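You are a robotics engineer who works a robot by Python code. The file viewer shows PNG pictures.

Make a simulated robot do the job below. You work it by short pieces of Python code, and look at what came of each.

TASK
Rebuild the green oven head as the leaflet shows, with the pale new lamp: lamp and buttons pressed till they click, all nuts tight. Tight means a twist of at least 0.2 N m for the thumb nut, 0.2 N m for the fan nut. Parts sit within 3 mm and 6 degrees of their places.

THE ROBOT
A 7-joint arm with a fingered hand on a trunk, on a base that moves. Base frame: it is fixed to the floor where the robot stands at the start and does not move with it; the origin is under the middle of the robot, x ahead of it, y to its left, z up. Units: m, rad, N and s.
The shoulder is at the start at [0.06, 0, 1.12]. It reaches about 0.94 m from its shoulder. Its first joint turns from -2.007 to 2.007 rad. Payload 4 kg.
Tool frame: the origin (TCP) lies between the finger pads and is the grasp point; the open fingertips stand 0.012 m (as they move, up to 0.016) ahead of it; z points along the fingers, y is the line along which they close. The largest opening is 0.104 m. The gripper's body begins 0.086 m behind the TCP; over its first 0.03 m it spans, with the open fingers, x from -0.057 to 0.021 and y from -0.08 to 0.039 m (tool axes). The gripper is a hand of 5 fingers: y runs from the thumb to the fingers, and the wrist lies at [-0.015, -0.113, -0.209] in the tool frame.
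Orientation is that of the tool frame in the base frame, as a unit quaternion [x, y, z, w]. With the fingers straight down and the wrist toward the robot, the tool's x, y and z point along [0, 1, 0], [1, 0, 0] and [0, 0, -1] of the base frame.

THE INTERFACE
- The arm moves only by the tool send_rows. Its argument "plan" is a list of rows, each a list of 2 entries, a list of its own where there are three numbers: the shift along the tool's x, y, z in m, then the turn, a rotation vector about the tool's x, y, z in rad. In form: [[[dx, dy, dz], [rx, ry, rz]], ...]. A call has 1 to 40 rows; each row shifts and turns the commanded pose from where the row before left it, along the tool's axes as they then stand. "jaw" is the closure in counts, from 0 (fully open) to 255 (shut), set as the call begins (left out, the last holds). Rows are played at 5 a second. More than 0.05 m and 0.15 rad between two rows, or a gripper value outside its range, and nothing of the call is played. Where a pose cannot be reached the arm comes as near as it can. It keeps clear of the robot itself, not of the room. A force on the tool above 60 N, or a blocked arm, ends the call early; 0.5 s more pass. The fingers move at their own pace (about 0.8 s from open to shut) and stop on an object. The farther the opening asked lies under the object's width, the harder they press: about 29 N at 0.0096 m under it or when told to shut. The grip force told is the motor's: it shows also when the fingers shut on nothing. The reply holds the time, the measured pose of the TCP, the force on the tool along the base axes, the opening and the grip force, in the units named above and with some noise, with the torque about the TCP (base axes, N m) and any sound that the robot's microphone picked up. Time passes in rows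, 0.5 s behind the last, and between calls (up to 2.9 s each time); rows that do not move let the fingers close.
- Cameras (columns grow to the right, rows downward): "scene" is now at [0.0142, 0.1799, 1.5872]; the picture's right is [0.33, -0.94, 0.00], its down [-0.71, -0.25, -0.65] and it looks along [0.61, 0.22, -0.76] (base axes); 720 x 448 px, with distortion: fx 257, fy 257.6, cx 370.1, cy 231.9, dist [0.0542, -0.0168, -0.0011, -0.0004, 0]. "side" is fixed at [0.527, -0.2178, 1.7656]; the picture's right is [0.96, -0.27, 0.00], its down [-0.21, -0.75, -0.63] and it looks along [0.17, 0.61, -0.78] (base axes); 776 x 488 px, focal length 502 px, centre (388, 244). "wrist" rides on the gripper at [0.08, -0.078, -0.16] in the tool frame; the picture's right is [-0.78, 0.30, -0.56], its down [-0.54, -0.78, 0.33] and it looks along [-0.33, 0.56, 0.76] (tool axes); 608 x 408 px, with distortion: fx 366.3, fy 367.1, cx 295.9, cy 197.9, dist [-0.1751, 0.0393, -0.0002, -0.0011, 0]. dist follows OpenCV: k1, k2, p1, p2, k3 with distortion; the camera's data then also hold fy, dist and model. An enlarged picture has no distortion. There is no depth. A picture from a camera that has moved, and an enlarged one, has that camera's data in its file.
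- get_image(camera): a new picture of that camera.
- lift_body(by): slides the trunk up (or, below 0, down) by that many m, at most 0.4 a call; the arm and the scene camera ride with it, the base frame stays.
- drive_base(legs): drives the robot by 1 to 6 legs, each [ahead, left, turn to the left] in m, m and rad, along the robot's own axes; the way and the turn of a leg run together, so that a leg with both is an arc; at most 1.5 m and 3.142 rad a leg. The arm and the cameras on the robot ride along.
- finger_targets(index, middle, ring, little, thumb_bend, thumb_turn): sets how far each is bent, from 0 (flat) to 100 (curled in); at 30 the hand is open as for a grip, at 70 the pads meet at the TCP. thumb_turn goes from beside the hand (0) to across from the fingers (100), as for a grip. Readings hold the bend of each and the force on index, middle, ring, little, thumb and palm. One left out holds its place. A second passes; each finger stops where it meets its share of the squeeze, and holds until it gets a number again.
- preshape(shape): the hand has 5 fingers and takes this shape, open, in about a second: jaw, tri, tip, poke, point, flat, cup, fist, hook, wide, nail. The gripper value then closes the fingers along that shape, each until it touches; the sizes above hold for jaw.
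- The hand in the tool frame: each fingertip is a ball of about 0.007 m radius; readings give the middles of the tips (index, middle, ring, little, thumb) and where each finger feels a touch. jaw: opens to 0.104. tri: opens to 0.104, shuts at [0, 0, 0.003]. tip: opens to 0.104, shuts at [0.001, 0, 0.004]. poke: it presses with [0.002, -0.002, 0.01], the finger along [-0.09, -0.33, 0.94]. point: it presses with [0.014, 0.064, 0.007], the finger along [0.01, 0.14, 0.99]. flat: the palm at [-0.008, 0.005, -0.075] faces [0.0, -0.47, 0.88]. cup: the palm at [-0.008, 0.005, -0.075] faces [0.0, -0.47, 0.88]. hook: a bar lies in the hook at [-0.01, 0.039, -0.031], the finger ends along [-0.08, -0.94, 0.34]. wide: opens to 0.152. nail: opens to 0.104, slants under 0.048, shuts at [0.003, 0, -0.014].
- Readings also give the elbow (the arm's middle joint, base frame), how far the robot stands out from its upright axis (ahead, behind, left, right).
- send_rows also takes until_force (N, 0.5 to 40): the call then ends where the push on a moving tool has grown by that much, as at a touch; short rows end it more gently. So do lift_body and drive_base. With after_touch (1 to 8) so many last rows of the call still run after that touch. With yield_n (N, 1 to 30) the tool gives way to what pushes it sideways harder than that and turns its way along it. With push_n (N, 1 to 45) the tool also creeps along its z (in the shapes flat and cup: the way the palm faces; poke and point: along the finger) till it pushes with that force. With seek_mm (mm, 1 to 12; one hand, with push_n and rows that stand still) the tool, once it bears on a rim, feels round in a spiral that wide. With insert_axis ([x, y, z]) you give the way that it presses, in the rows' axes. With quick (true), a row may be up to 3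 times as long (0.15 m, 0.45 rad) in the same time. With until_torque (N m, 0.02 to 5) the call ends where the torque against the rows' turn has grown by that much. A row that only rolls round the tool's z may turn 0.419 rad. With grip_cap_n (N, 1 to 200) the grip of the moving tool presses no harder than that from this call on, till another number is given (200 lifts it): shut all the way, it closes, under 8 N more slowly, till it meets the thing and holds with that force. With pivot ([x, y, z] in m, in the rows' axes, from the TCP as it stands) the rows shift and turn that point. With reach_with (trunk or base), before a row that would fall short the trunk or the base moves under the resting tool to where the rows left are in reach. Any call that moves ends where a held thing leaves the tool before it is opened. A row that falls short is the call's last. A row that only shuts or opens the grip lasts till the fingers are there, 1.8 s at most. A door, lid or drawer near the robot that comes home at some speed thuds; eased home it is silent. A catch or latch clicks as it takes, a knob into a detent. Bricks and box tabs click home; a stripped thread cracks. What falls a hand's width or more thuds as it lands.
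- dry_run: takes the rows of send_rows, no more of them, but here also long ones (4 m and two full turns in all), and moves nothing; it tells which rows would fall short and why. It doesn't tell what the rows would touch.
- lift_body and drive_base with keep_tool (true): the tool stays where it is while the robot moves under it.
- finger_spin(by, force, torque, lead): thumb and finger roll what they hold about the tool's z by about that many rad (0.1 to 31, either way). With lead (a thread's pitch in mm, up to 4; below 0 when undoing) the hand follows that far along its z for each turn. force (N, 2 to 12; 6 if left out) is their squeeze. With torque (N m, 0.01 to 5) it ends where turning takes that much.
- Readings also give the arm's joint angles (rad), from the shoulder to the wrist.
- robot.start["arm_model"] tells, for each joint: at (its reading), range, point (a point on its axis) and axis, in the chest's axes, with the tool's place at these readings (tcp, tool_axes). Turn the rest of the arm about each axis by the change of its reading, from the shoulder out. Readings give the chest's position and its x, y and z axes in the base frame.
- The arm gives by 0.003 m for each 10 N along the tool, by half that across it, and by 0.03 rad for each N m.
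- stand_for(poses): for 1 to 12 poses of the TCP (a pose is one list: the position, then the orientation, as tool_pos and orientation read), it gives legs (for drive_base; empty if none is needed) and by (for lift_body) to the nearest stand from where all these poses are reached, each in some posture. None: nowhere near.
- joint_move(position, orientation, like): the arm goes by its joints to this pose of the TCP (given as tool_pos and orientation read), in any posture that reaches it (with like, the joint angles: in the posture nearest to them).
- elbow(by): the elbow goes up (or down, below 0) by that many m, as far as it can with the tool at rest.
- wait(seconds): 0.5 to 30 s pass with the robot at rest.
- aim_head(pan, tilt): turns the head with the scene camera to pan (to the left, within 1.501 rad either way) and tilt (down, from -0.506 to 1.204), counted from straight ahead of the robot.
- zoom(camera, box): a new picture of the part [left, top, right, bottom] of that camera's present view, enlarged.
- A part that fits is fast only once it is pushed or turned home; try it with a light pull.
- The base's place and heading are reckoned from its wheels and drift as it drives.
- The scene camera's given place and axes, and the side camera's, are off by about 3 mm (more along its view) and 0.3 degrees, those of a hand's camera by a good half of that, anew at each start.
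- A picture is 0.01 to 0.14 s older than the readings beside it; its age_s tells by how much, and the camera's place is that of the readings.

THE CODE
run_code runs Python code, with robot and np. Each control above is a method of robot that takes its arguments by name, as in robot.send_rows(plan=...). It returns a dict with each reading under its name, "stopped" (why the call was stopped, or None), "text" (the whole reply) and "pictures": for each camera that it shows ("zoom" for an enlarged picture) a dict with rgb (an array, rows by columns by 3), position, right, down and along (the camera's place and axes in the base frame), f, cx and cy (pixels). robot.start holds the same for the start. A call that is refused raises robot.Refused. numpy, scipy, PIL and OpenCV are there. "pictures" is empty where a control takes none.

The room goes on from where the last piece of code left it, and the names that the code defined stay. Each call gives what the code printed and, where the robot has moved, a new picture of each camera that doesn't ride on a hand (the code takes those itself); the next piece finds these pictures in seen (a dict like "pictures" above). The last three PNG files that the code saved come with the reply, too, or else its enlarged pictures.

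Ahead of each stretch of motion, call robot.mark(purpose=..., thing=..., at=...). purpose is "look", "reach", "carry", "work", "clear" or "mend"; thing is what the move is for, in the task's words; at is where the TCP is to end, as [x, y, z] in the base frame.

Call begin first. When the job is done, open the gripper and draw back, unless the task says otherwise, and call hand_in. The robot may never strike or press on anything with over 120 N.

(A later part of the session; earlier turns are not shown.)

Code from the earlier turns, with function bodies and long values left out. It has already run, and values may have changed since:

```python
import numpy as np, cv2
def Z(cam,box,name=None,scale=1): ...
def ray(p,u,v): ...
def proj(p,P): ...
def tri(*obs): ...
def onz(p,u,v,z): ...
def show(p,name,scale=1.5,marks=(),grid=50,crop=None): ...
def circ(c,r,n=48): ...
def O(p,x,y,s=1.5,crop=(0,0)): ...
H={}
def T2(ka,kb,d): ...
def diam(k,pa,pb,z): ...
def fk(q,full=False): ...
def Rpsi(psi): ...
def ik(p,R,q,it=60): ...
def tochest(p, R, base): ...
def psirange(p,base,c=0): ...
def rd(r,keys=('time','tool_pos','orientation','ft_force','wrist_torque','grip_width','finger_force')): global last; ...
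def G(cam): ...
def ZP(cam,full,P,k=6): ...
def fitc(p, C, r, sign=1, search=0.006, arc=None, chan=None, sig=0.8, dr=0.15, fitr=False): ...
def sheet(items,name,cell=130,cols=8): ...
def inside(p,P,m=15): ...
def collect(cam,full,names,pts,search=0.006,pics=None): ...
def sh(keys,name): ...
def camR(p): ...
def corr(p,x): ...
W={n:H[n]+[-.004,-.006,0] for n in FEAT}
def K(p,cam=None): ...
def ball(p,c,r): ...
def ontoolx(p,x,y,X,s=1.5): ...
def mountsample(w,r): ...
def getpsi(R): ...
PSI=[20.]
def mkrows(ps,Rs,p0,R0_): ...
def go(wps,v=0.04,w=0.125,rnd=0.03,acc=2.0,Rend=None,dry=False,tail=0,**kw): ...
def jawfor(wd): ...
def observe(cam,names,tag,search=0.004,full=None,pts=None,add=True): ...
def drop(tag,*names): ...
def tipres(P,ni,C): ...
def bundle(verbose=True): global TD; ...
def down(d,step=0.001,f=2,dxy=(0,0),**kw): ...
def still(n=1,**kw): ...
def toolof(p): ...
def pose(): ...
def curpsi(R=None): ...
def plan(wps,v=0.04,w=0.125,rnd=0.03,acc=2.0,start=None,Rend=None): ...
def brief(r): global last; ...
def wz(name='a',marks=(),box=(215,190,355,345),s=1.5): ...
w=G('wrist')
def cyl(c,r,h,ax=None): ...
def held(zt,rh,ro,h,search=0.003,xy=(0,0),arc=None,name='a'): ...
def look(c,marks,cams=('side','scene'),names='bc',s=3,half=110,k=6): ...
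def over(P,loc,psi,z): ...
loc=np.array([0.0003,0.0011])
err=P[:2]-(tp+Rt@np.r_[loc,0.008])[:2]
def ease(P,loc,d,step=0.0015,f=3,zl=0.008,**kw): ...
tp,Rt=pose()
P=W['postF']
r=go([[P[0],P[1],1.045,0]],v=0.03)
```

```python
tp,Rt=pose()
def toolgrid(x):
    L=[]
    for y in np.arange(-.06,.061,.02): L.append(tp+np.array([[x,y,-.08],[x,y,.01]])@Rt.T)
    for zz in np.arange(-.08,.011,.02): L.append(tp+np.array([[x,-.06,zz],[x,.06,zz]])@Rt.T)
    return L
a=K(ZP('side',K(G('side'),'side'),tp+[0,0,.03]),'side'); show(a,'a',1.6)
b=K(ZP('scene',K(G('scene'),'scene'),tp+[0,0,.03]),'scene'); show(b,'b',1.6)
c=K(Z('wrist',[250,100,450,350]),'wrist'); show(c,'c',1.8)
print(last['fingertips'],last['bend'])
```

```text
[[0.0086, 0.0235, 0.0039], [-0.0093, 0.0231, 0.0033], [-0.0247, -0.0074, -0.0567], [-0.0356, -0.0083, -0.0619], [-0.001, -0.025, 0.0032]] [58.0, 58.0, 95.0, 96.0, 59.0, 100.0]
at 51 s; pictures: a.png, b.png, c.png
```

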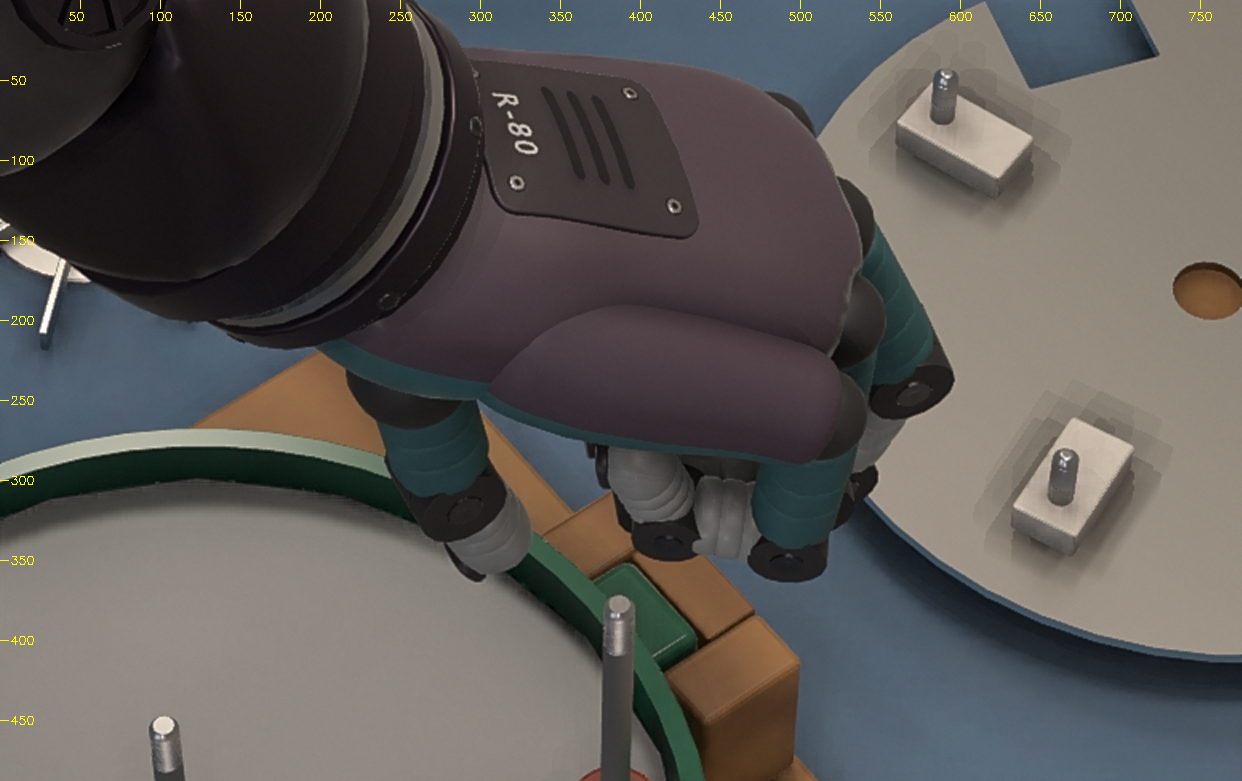

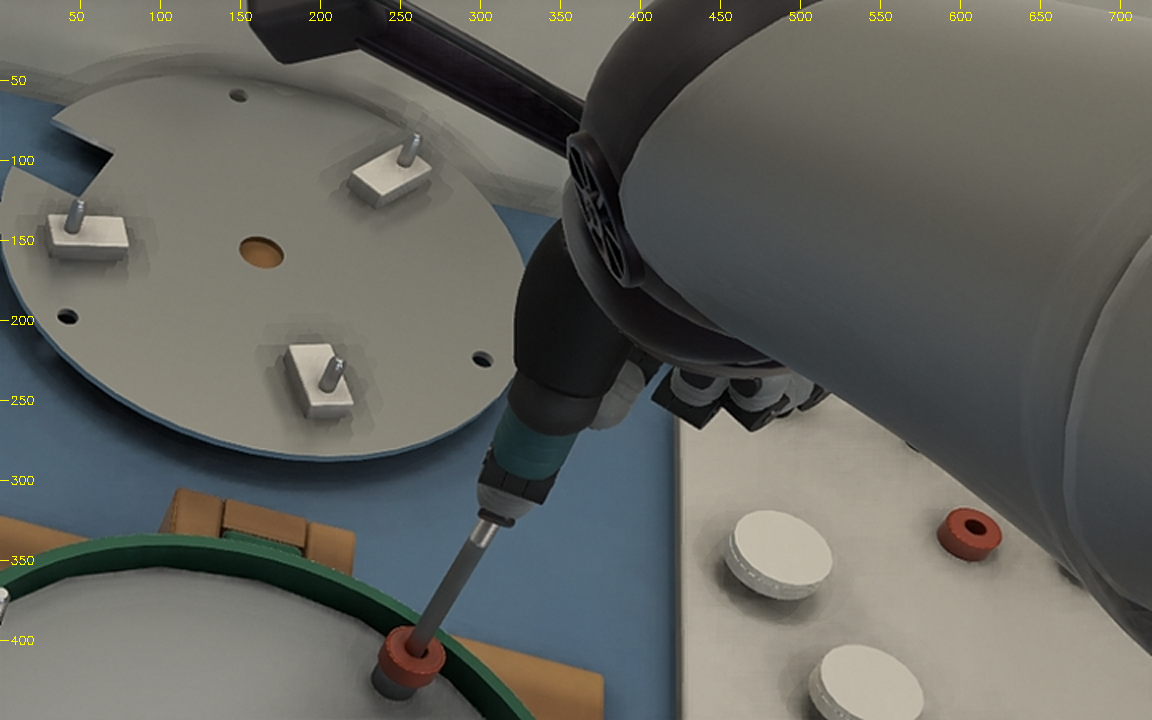

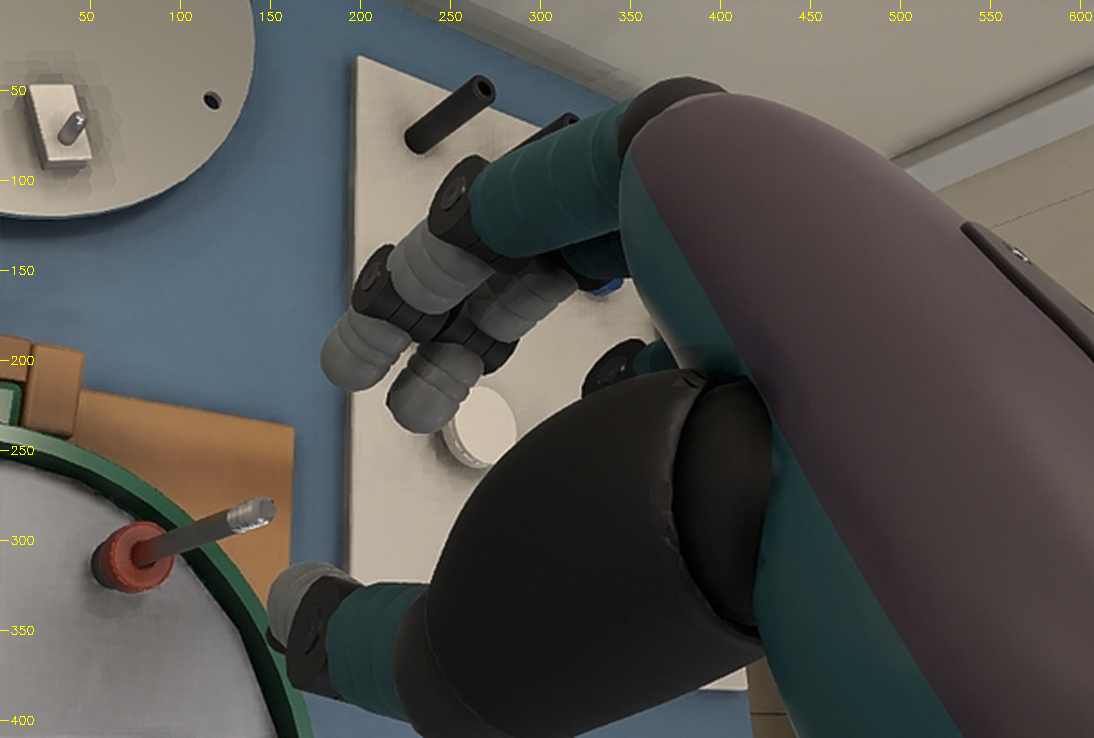

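```python
for n,(x,y,X) in dict(mPIP=(912,394,-.0195),lPIP=(788,561,-.054),lDIP=(668,541,-.050),tIP=(463,513,-.009)).items(): print(n,ontoolx(a,x,y,X,1.6))
for n,(x,y,X) in dict(iPIP=(455,195,.0195),iDIP=(375,278,.018),rPIP=(607,372,-.021),tIP=(311,640,.009)).items(): print(n,ontoolx(c,x,y,X,1.8))
for n in ['b1','b2','b3','pin','pp1','pp2','pp3','gc','l1','l2','l3','l4']:
    W[n]=H[n]+(W['r1']-H['r1'] if n[0]=='b' or n=='pin' else W['pc']-H['pc'] if n[0]=='p' else W['g1']-H['g1'])
print({n:W[n] for n in['b1','b2','b3','pin']})
```

```text
mPIP [-0.0195  0.0476 -0.037 ]
lPIP [-0.054   0.0128 -0.0484]
lDIP [-0.05   -0.0074 -0.0572]
tIP [-0.009  -0.032  -0.0173]
iPIP [ 0.0195  0.0355 -0.0373]
iDIP [ 0.018   0.0283 -0.0147]
rPIP [-0.021   0.0246 -0.0362]
tIP [ 0.009  -0.0363 -0.0202]
{'b1': array([0.8365, 0.1765, 0.8876]), 'b2': array([0.7986, 0.1337, 0.888 ]), 'b3': array([0.804 , 0.0751, 0.8878]), 'pin': array([0.9752, 0.0563, 0.882 ])}
at 51 s; pictures: none, as the robot has not moved
```

```python
def handpts(op,shape='tri'):
    d=(op-0.031)/2
    def ch(L):
        L=np.array(L,float); out=[]
        for A,B in zip(L[:-1],L[1:]): out+=[A+(B-A)*t for t in np.linspace(0,1,7)]
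        return out
    xi=0.0086 if shape=='tri' else 0.0
    pts=ch([(xi,.0235+d,.004,.007),(xi*.7+.003,.031+.8*d,-.014,.009),(xi*.4+.0065,.039+.4*d,-.037,.0105),(.011,.025,-.082,.012)])
    if shape=='tri': pts+=ch([(-.009,.023+d,.004,.007),(-.0095,.034+.8*d,-.013,.009),(-.0105,.047+.4*d,-.036,.0105),(-.011,.028,-.08,.012)])
    else: pts+=ch([(-.011,.028,-.08,.012),(-.0105,.03,-.035,.0105),(-.01,.006,-.032,.0095),(-.009,-.0045,-.0446,.007)])
    pts+=ch([(-.033,.025,-.082,.012),(-.031,.022,-.037,.0105),(-.028,-.002,-.04,.0095),(-.025,-.007,-.056,.007)])
    pts+=ch([(-.047,.017,-.09,.012),(-.046,.013,-.046,.0105),(-.042,-.008,-.052,.0095),(-.036,-.008,-.062,.007)])
    pts+=ch([(0,-.025-d,.003,.009),(0,-.035-.7*d,-.019,.011),(0,-.04-.3*d,-.055,.013),(.005,-.045,-.085,.018)])
    return np.array(pts)
RAD={'r':.0087,'t':.0065,'n':.0133,'blue':.0133,'b':.016,'sleeve':.0068,'pin':.003}
def rad(n): return RAD.get(n,RAD.get(n[0]))
TRAY=['r1','r3','t1','t2','t3','blue','n1','n2','n3','sleeve','b1','b2','b3','pin']
def clear(tcp,psi,op,obs,shape='tri'):
    h=handpts(op,shape); P=np.array(tcp)+h[:,:3]@Rpsi(psi).T; out=[]
    for n,c,r in obs:
        dr=np.maximum(np.linalg.norm(P[:,:2]-c[:2],axis=1)-r,0); dz=np.maximum(P[:,2]-c[2],0)
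        out.append((round(float((np.hypot(dr,dz)-h[:,3]).min()*1000),1),n))
    return sorted(out)[:2]
def trayobs(but): return [(n,W[n],rad(n)) for n in TRAY if n!=but]
for n in['r1','r3']:
    for psi in range(-70,61,10): print(n,psi,clear([*W[n][:2],0.8805],psi,0.024,trayobs(n)))
```

```text
r1 -70 [(-2.4, 'blue'), (19.1, 't3')]
r1 -60 [(-3.5, 'blue'), (13.0, 't3')]
r1 -50 [(-5.3, 'blue'), (8.2, 't3')]
r1 -40 [(-5.4, 'blue'), (5.6, 't3')]
r1 -30 [(-3.6, 'blue'), (5.9, 't3')]
r1 -20 [(-0.3, 'blue'), (1.0, 't3')]
r1 -10 [(-2.5, 't3'), (3.9, 'blue')]
r1 0 [(-0.7, 't2'), (-0.6, 't3')]
r1 10 [(-6.7, 't2'), (5.4, 't3')]
r1 20 [(-9.5, 't2'), (8.4, 't3')]
r1 30 [(-6.2, 't2'), (6.2, 't3')]
r1 40 [(-10.5, 't2'), (2.5, 't3')]
r1 50 [(-10.5, 't2'), (-1.1, 't3')]
r1 60 [(-6.9, 't2'), (-0.0, 't3')]
r3 -70 [(-11.1, 't3'), (-7.0, 'pin')]
r3 -60 [(-6.3, 'pin'), (-5.0, 't3')]
r3 -50 [(-3.3, 'pin'), (0.9, 't3')]
r3 -40 [(-2.4, 'pin'), (1.3, 'blue')]
r3 -30 [(-5.7, 'pin'), (-0.5, 'blue')]
r3 -20 [(-7.0, 'pin'), (-0.8, 'blue')]
r3 -10 [(-6.0, 'pin'), (0.4, 'blue')]
r3 0 [(-2.8, 'pin'), (3.1, 'blue')]
r3 10 [(0.6, 'pin'), (6.7, 'blue')]
r3 20 [(3.9, 'pin'), (10.3, 'n3')]
r3 30 [(7.2, 'pin'), (7.4, 'n3')]
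r3 40 [(5.9, 'n3'), (7.0, 't3')]
r3 50 [(2.1, 't3'), (5.7, 'n3')]
r3 60 [(-3.3, 't3'), (7.1, 'n3')]
at 51 s; pictures: none, as the robot has not moved
```

```python
for psi in(-30,-25,-20): print(psi,clear(over(W['r1'],(0,0.002),psi,0.8805)[:3],psi,0.017,trayobs('r1')))
robot.mark(purpose='reach',thing='red spacer',at=[*W['r1'][:2].round(4).tolist(),0.880])
g=over(W['r1'],(0,0.002),-24,0.8804)
r=go([[0.80,0.18,1.03,-14],[g[0],g[1],0.99,-24],[g[0],g[1],0.905,-24]],rnd=0.05,jaw=jawfor(0.017))
print(r['fingertips'])
z=wz('a',[circ(W['r1'],.0086),circ(W['t3'],.0065),circ(W['t2'],.0065)],box=(160,80,400,340))
tp,Rt=pose(); print(tp,g); pp=look(tp+[0.02,0,0],[],cams=('side',),names='b',s=2,half=170)
```

```text
-30 [(-1.0, 'blue'), (9.3, 't3')]
-25 [(-0.1, 'blue'), (6.7, 't3')]
-20 [(1.1, 'blue'), (4.0, 't3')]
t=53.4 p=[0.8974 0.1252 0.9073] psi=-23.9 tilt=[-0.001  0.002] F=[-0.7, 0.1, -0.2] T=[0.02, 0.0, -0.01] w=0.0154 gf=0.0 ff=[0.1, 0.0, 0.1, 0.0, 0.0, 0.1]
[[0.0082, 0.0144, 0.0039], [-0.0089, 0.0158, 0.004], [-0.0247, -0.0074, -0.0567], [-0.0356, -0.0083, -0.0619], [-0.0002, -0.0155, 0.0035]]
[0.8984 0.1244 0.9078] [np.float64(0.8977225277447625), np.float64(0.12740597307999374), 0.8804, -24]
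at 53 s; pictures: scene, side, a.png, b.png
```

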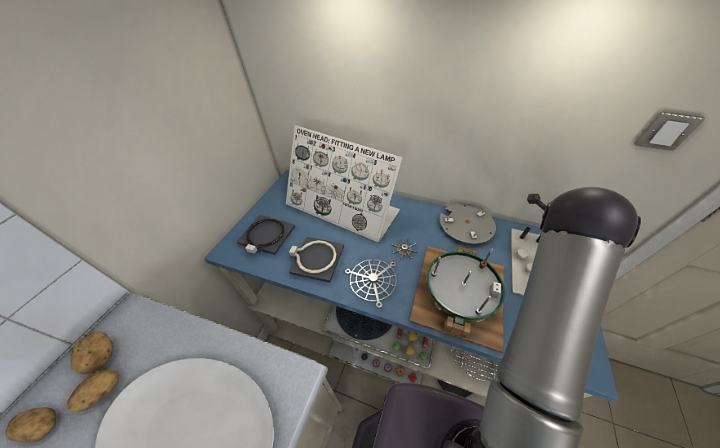

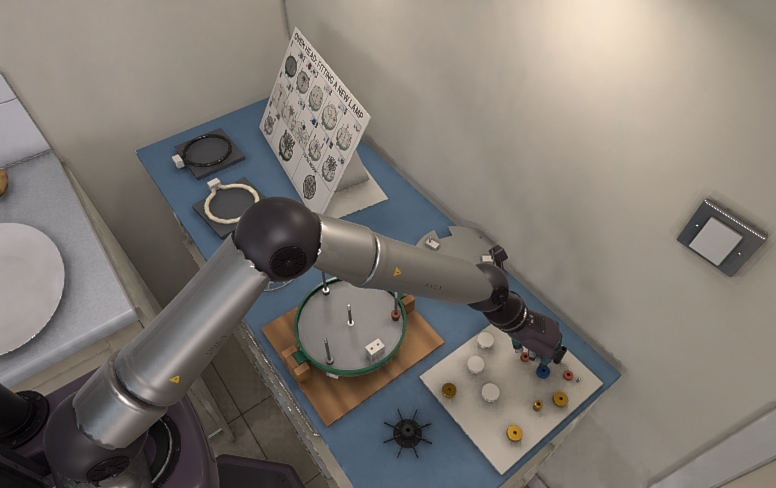

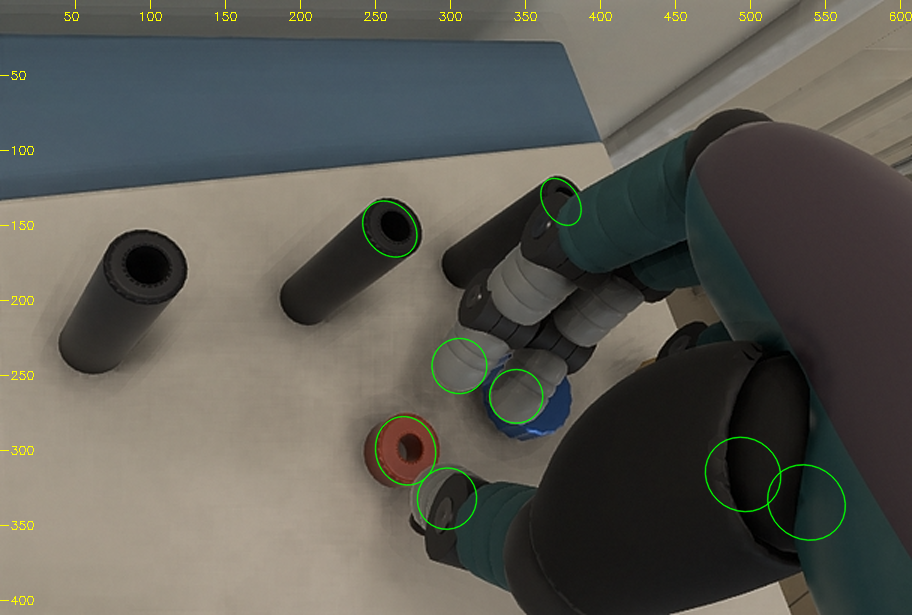

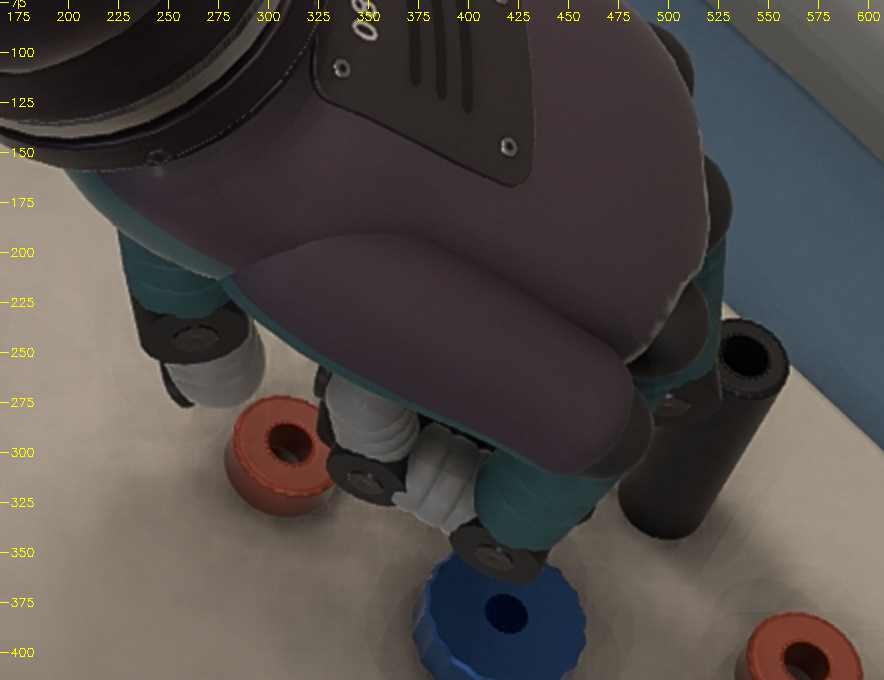

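```python
import re,ast
def drytips(rows):
    t=robot.dry_run(plan=rows)['text']; m=re.search(r'\(base frame\): (\[\[.*\]\])',t); return np.array(ast.literal_eval(m.group(1))) if m else t
T0=drytips([[[0,0,0],[0,0,0]]]); print(T0)
for v in([2,0,0],[0,-2,0],[0,0,-2],[0,-.3,0],[0,0,-.3]):
    T=drytips([[v,[0,0,0]]]); print(v,(T-T0).mean(0)/np.sum(v) if not isinstance(T,str) else T)
print(Rt.T, Rpsi(-24).T)
print((T0-np.array(last['fingertips'])@Rt.T).mean(0),tp)
```

```text
[[0.915 0.128 0.903]
 [0.909 0.112 0.903]
 [0.881 0.107 0.963]
 [0.876 0.097 0.969]
 [0.883 0.133 0.904]]
Traceback (most recent call last):
  File "code40", line 7, in <module>
    T=drytips([[v,[0,0,0]]]); print(v,(T-T0).mean(0)/np.sum(v) if not isinstance(T,str) else T)
  File "code40", line 4, in drytips
    t=robot.dry_run(plan=rows)['text']; m=re.search(r'\(base frame\): (\[\[.*\]\])',t); return np.array(ast.literal_eval(m.group(1))) if m else t
      ~~~~~~~~~~~~~^^^^^^^^^^^
Refused: 2 is not a number from -1.5 to 1.5
at 53 s; pictures: scene, side
```

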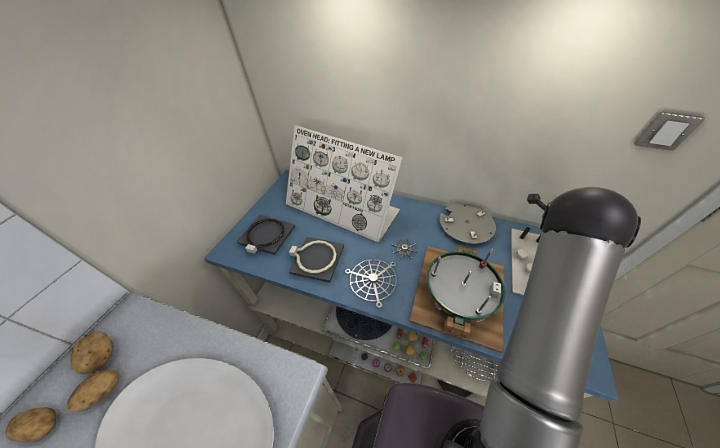

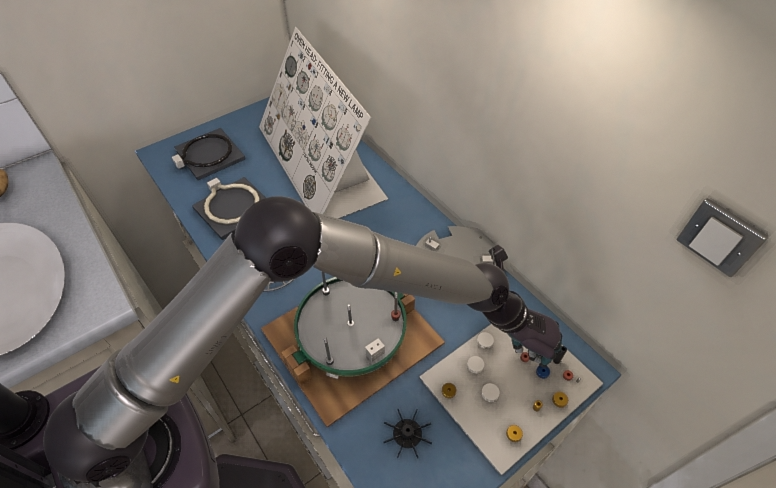

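```python
import time
t0=time.time()
for v in([1,0,0],[0,-1,0],[0,0,-1],[0,-.3,0],[0,0,-.3]):
    T=drytips([[v,[0,0,0]]]); print(v,(T-T0).mean(0)/np.sum(v) if not isinstance(T,str) else T,time.time()-t0)
print(Rt.T, Rpsi(-24).T)
print((T0-np.array(last['fingertips'])@Rt.T).mean(0),tp)
```

```text
[1, 0, 0] [ 0.4068  0.913  -0.001 ] 1.073904275894165
[0, -1, 0] [ 0.9136 -0.407   0.004 ] 2.4724550247192383
[0, 0, -1] [ 0.003 -0.002 -1.   ] 3.717632293701172
[0, -0.3, 0] [ 0.9133 -0.4067  0.0053] 3.87975811958313
[0, 0, -0.3] [ 0.0033 -0.0013 -1.    ] 4.050809621810913
[[ 0.4062  0.9138  0.0026]
 [ 0.9138 -0.4062  0.0032]
 [ 0.0039  0.0011 -1.    ]] [[ 0.4067  0.9135  0.    ]
 [ 0.9135 -0.4067  0.    ]
 [ 0.      0.     -1.    ]]
[0.898  0.1265 0.907 ] [0.8984 0.1244 0.9078]
at 53 s; pictures: scene, side
```

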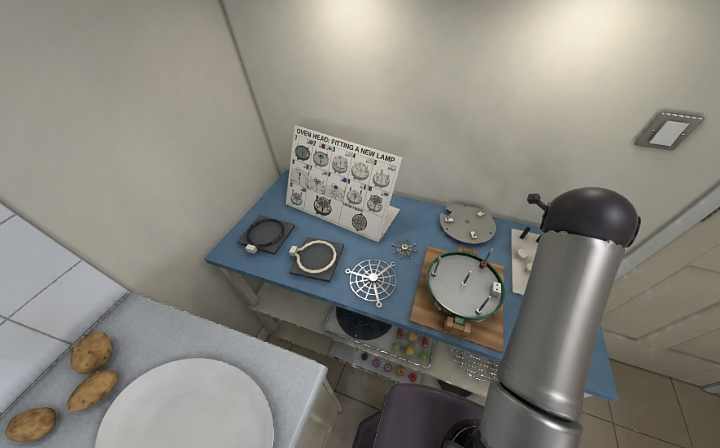

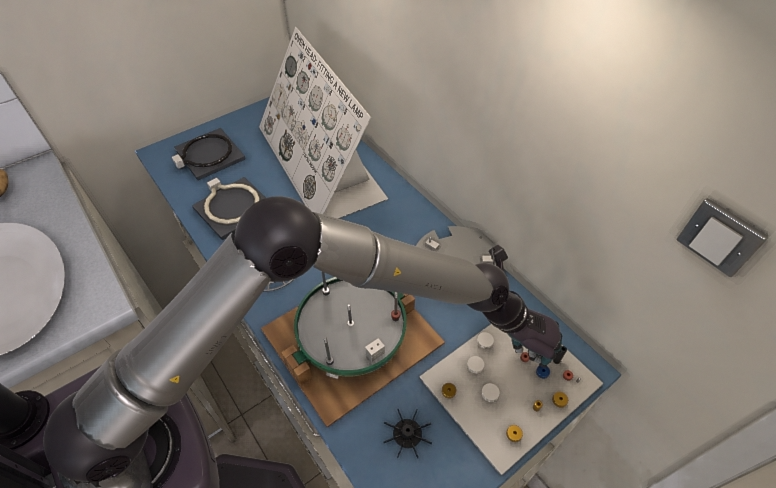

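```python
def cmdpose():
    T0=drytips([[[0,0,0],[0,0,0]]])
    y=-(drytips([[[0,-1,0],[0,0,0]]])-T0).mean(0); z=-(drytips([[[0,0,-1],[0,0,0]]])-T0).mean(0)
    U,S,Vt=np.linalg.svd(np.stack([np.cross(y,z),y,z],1)); R=U@Vt
    return (T0-np.array(last['fingertips'])@R.T).mean(0),R
def go(wps,v=0.04,w=0.125,rnd=0.03,acc=2.0,Rend=None,dry=False,tail=0,meas=None,**kw):
    pc,Rc=cmdpose(); pm,Rm=pose()
    if meas is None: meas=np.linalg.norm(np.array(wps[-1][:3])-pm)<0.05
    a0=curpsi(Rc); off=a0-getpsi(Rc)
    wp=[list(x[:3])+[(x[3] if len(x)>3 else a0)-off] for x in wps]
    rows,X=plan(wp,v,w,rnd,acc,start=(pm if meas else pc,Rc),Rend=Rend); X[:,3]+=off
    rows=rows+[[[0,0,0],[0,0,0]]]*tail
    if dry:
        print(len(rows),robot.dry_run(plan=rows[:40])['text']); return
    while rows:
        r=robot.send_rows(plan=rows[:40],**kw); PSI[0]=X[min(39,len(X)-1),3] if len(rows)>40 else X[-1,3]; rows=rows[40:]
        if r['stopped']: PSI[0]=(PSI[0]+a0)/2
        brief(r)
        if r['stopped']: break
    return r
r=go([[g[0],g[1],0.897,-24],g],v=0.006,rnd=0.005,acc=1.5,until_force=3)
tp,Rt=pose(); print(tp,Rt.T@(W['r1']-tp))
z=wz('a',[circ(W['r1'],.0086)])
```

```text
t=55.0 p=[0.8965 0.1294 0.8802] psi=-23.9 tilt=[-0.003  0.001] F=[-0.6, 0.0, 2.7] T=[0.03, 0.05, 0.0] w=0.0155 gf=0.0 ff=[0.0, 0.0, 0.1, 0.0, 2.4, 0.0]
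   ! ['touch: [-, -, -, -, [0.0034, -0.0202, 0.0119]]']
[0.8985 0.1291 0.8793] [-0.0019  0.002   0.001 ]
at 55 s; pictures: scene, side, a.png
```

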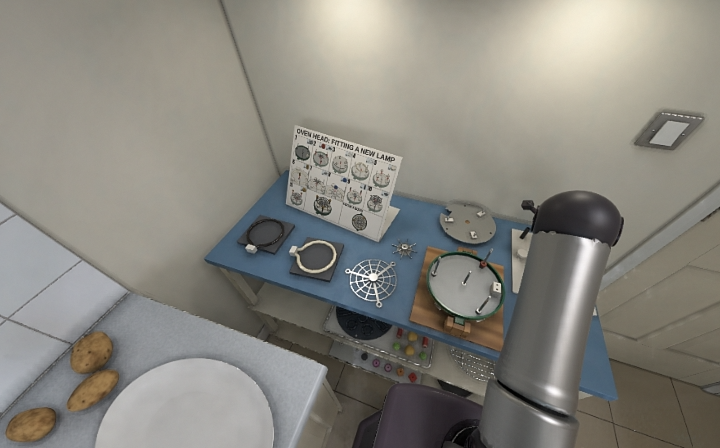

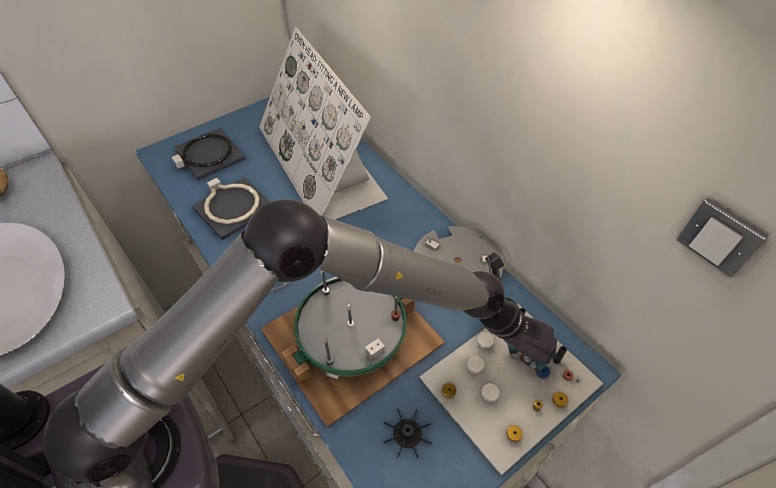

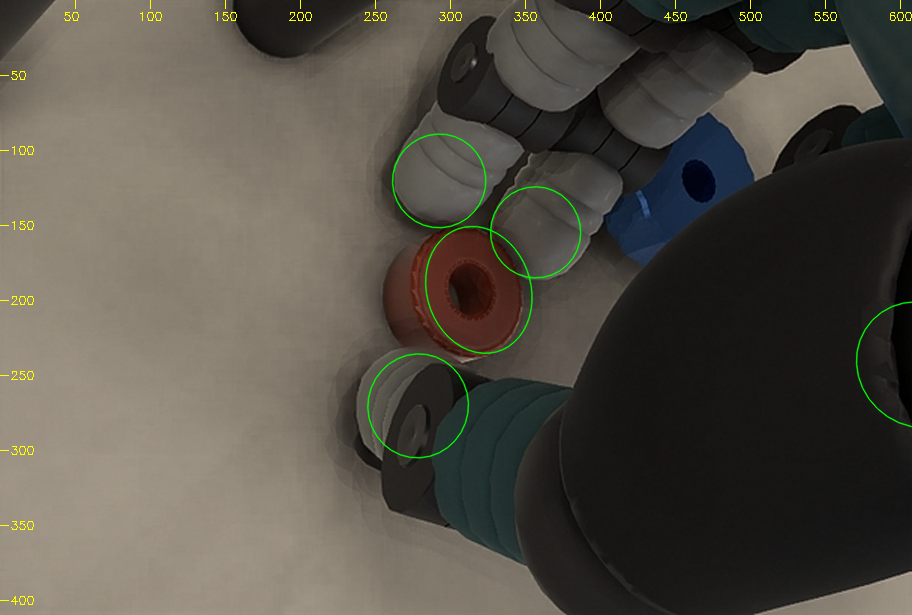

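```python
r=still(1,jaw=255,grip_cap_n=8)
for i in range(2): print(pose()[0])
robot.mark(purpose='carry',thing='red spacer',at=[0.532,0.201,0.942])
tp,_=pose(); P=W['postN']
if sum(r['finger forces'])>10:
    h=over(P,loc,0,P[2]+0.032)
    r=go([[tp[0]-.003,tp[1],0.99,-24],[0.74,0.16,1.06,-12],[h[0],h[1],1.065,0],h],rnd=0.05)
    for i in range(3): print(pose()[0])
    z=wz('a',[circ(P,.002)],box=(225,215,335,315))
    tp,Rt=pose(); c=tp+Rt@np.r_[loc,.002]
    pp=look(c,cyl(c,.0086,.008)+[circ(P,.002)])
```

```text
t=56.3 p=[0.8963 0.1298 0.8801] psi=-23.9 tilt=[-0.001  0.002] F=[-1.4, -0.7, 3.2] T=[0.06, 0.07, -0.01] w=0.0095 gf=8.3 ff=[3.0, 5.2, 0.0, 0.1, 10.8, 0.1]
   ! ['mean force: [-0.78, 0.43, 3.34]', 'touch: [[0.0038, 0.0085, 0.0043], [-0.0056, 0.0082, 0.0044], -, -, [0.0001, -0.0101, 0.0066]]']
[0.8982 0.1295 0.8791]
[0.8982 0.1295 0.8791]
t=60.0 p=[0.5297 0.1992 1.0398] psi=-0.2 tilt=[-0.004 -0.001] F=[0.0, -0.6, 0.9] T=[0.02, 0.0, 0.02] w=0.0106 gf=6.2 ff=[1.2, 2.9, 0.0, 0.0, 3.0, 0.0]
   ! ['touch: [[0.0064, 0.0076, 0.0034], [-0.0047, 0.0067, 0.0028], -, -, [-0.0015, -0.007, 0.0025]]']
[0.5316 0.1995 1.0397]
[0.5316 0.1995 1.0397]
[0.5316 0.1995 1.0397]
at 60 s; pictures: scene, side, a.png, b.png, c.png
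```

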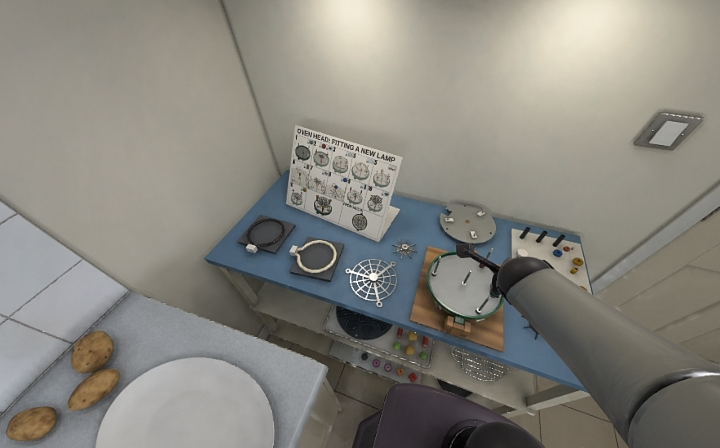

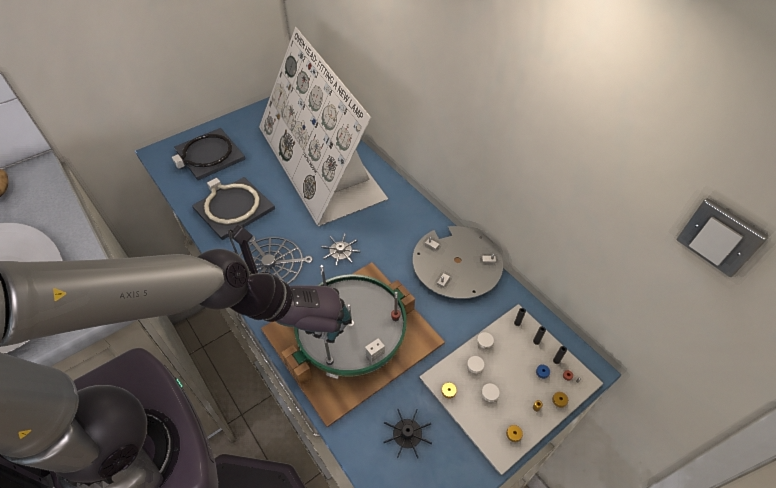

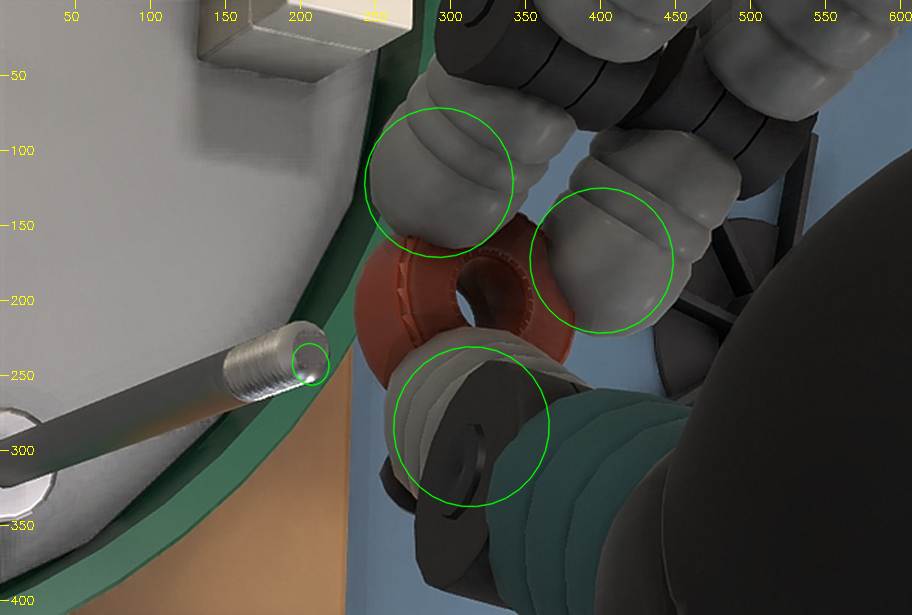

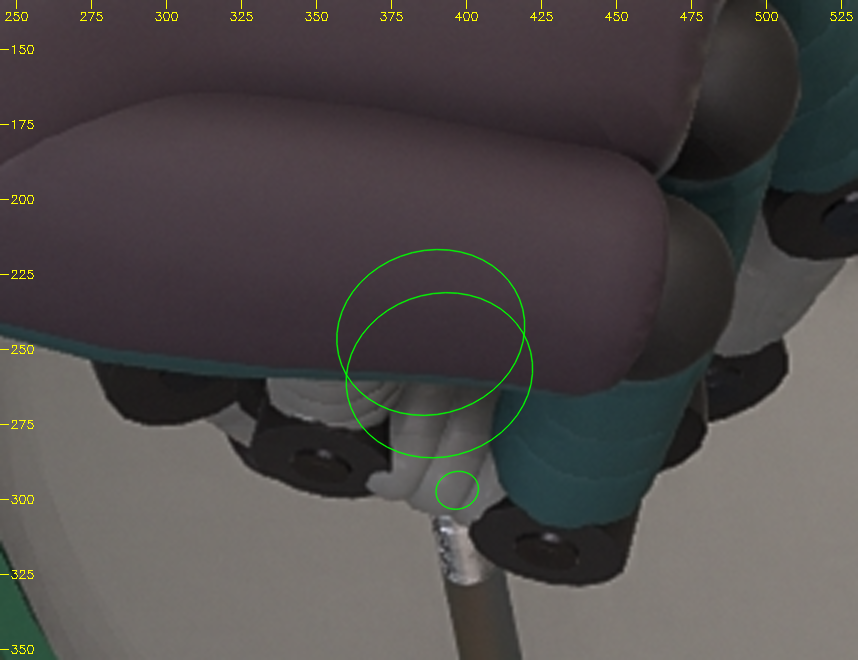

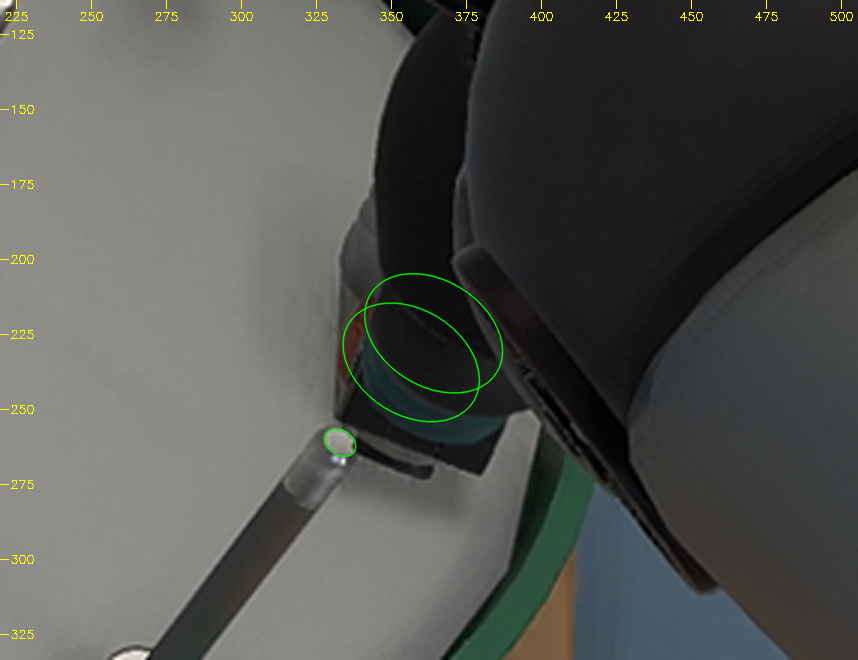

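```python
print(last['fingertips'],last['bend'])
def intool(z,x,y,zt,s=1.5):
    tp,Rt=toolof(z); o,d=ray(*O(z,x,y,s)); o=Rt.T@(o-tp); d=Rt.T@d; return o+d*(zt-o[2])/d[2]
def tcirc(z,l,r,h=0):
    tp,Rt=toolof(z); return tp+(circ([l[0],l[1],l[2]+h],r))@Rt.T
l=intool(z,492,297,0.002); print(l)
pn=onz(*O(z,310,357),P[2]); print(pn,pn-P)
show(z,'a',1.5,marks=[tcirc(z,l,.0036),tcirc(z,l,.0086),tcirc(z,l,.0086,.008),tcirc(z,l,.0036,.008),circ(pn,.002)])
```

```text
[[0.0086, 0.0087, 0.0032], [-0.0091, 0.0106, 0.003], [-0.0255, -0.0046, -0.0661], [-0.037, -0.0057, -0.0703], [-0.0012, -0.0102, 0.0011]] [70.0, 68.0, 100.0, 100.0, 66.0, 100.0]
[0.0005 0.0013 0.002 ]
[0.5328 0.2009 1.0062] [0.0006 0.0003 0.    ]
at 60 s; pictures: a.png
```

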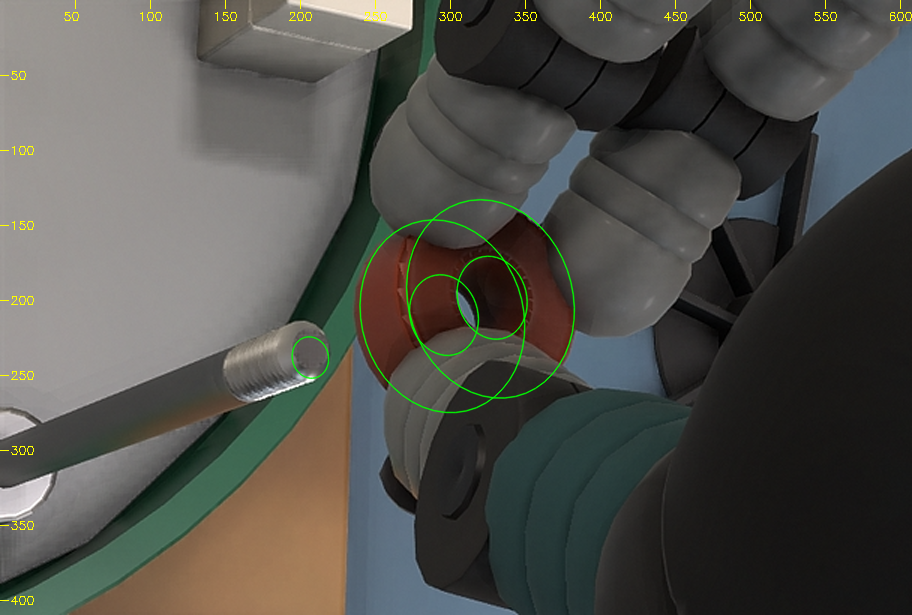

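```python
loc=np.array([0.0004,0.0015]); P=pn.copy()
r=go([over(P,loc,0,P[2]+0.016)],v=0.012)
r=ease(P,loc,0.019)
print(pose()[0],r['fingertips'])
z=wz('a',[circ(P,.002)],box=(225,215,335,315))
```

```text
t=61.4 p=[0.5303 0.2012 1.0215] psi=-0.2 tilt=[-0.003  0.   ] F=[0.0, 0.2, 0.1] T=[0.01, 0.01, 0.03] w=0.0082 gf=5.1 ff=[1.2, 2.5, 0.0, 0.0, 3.1, 0.1]
   ! ['touch: [[0.0059, 0.0077, 0.0049], [-0.0051, 0.0071, 0.0036], -, -, [0.0001, -0.0067, 0.0025]]']
err [-1.28 -0.49]
t=62.9 p=[0.5297 0.2002 1.0209] psi=-0.2 tilt=[-0.003  0.   ] F=[0.7, -0.7, 0.4] T=[-0.01, -0.02, -0.02] w=0.0036 gf=6.9 ff=[5.1, 1.3, 0.1, 0.0, 3.2, 0.0]
   ! ['touch: [[0.0059, 0.0104, 0.0105], [-0.0047, 0.0034, 0.0077], -, -, [0.0013, -0.0013, 0.003]]', "stopped in row 5: the force on the tool changed by as much as was asked; the commanded pose now lies on the row's line, as far along as the tool got"]
[0.5309 0.2011 1.0191] [[0.0097, 0.0094, 0.0042], [-0.009, 0.007, 0.0019], [-0.0255, -0.0039, -0.065], [-0.037, -0.0057, -0.0703], [0.0001, -0.0049, 0.0013]]
at 63 s; pictures: scene, side, a.png
```

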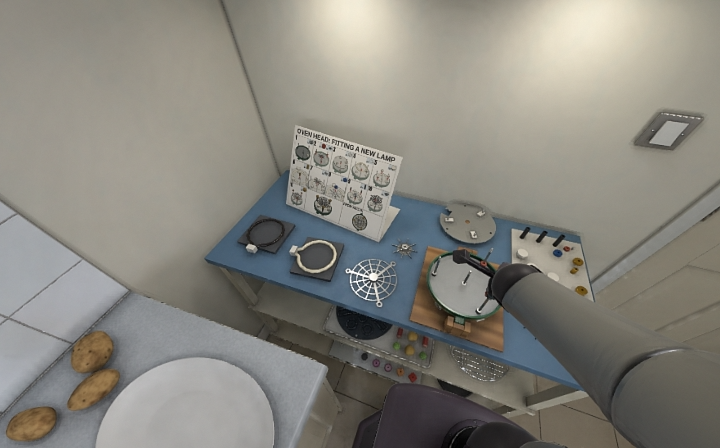

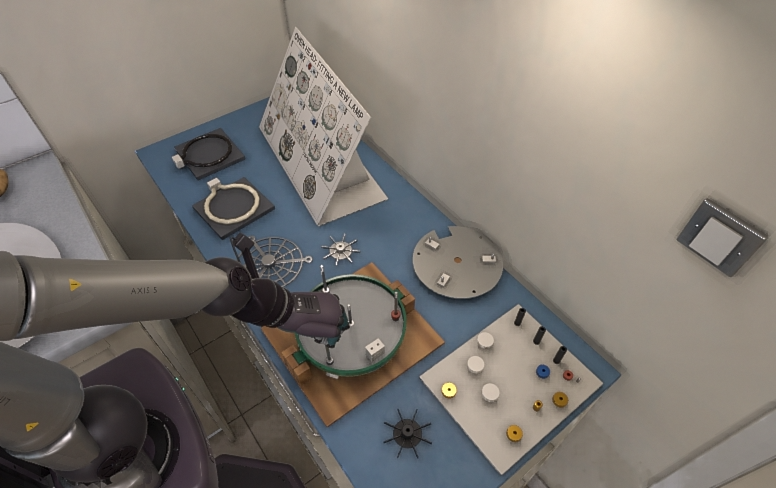

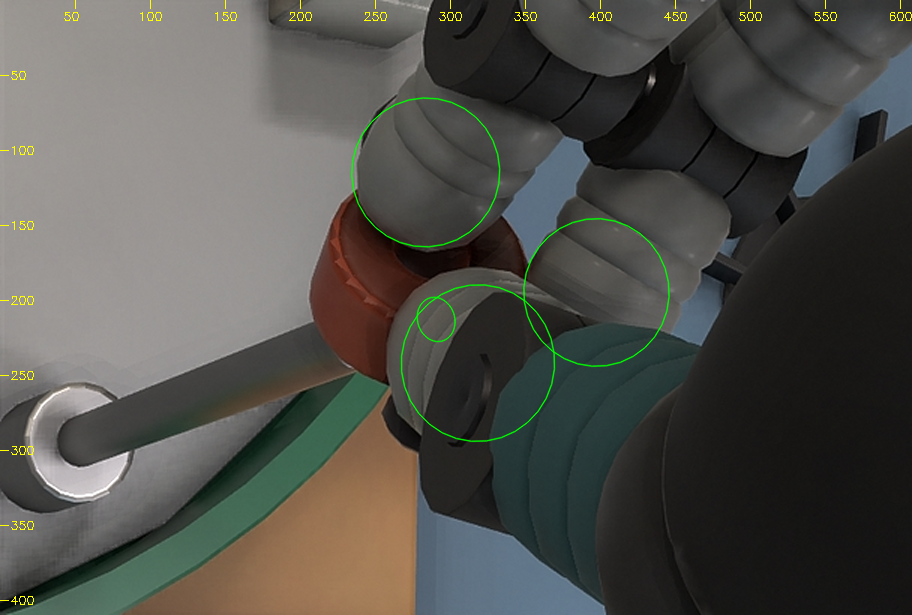

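```python
tp,Rt=pose(); print(Rt.T@(P-tp))
z=K(Z('wrist',(225,235,327,303)),'wrist'); show(z,'a',1.7,marks=[circ(P,.002),circ(P-[0,0,.002],.003),circ(P-[0,0,.013],.003)])
pp=look(P,[circ(P,.002),circ(P-[0,0,.013],.003)],s=6,half=60)
```

```text
[-0.0002  0.0019  0.0129]
at 63 s; pictures: a.png, b.png, c.png
```

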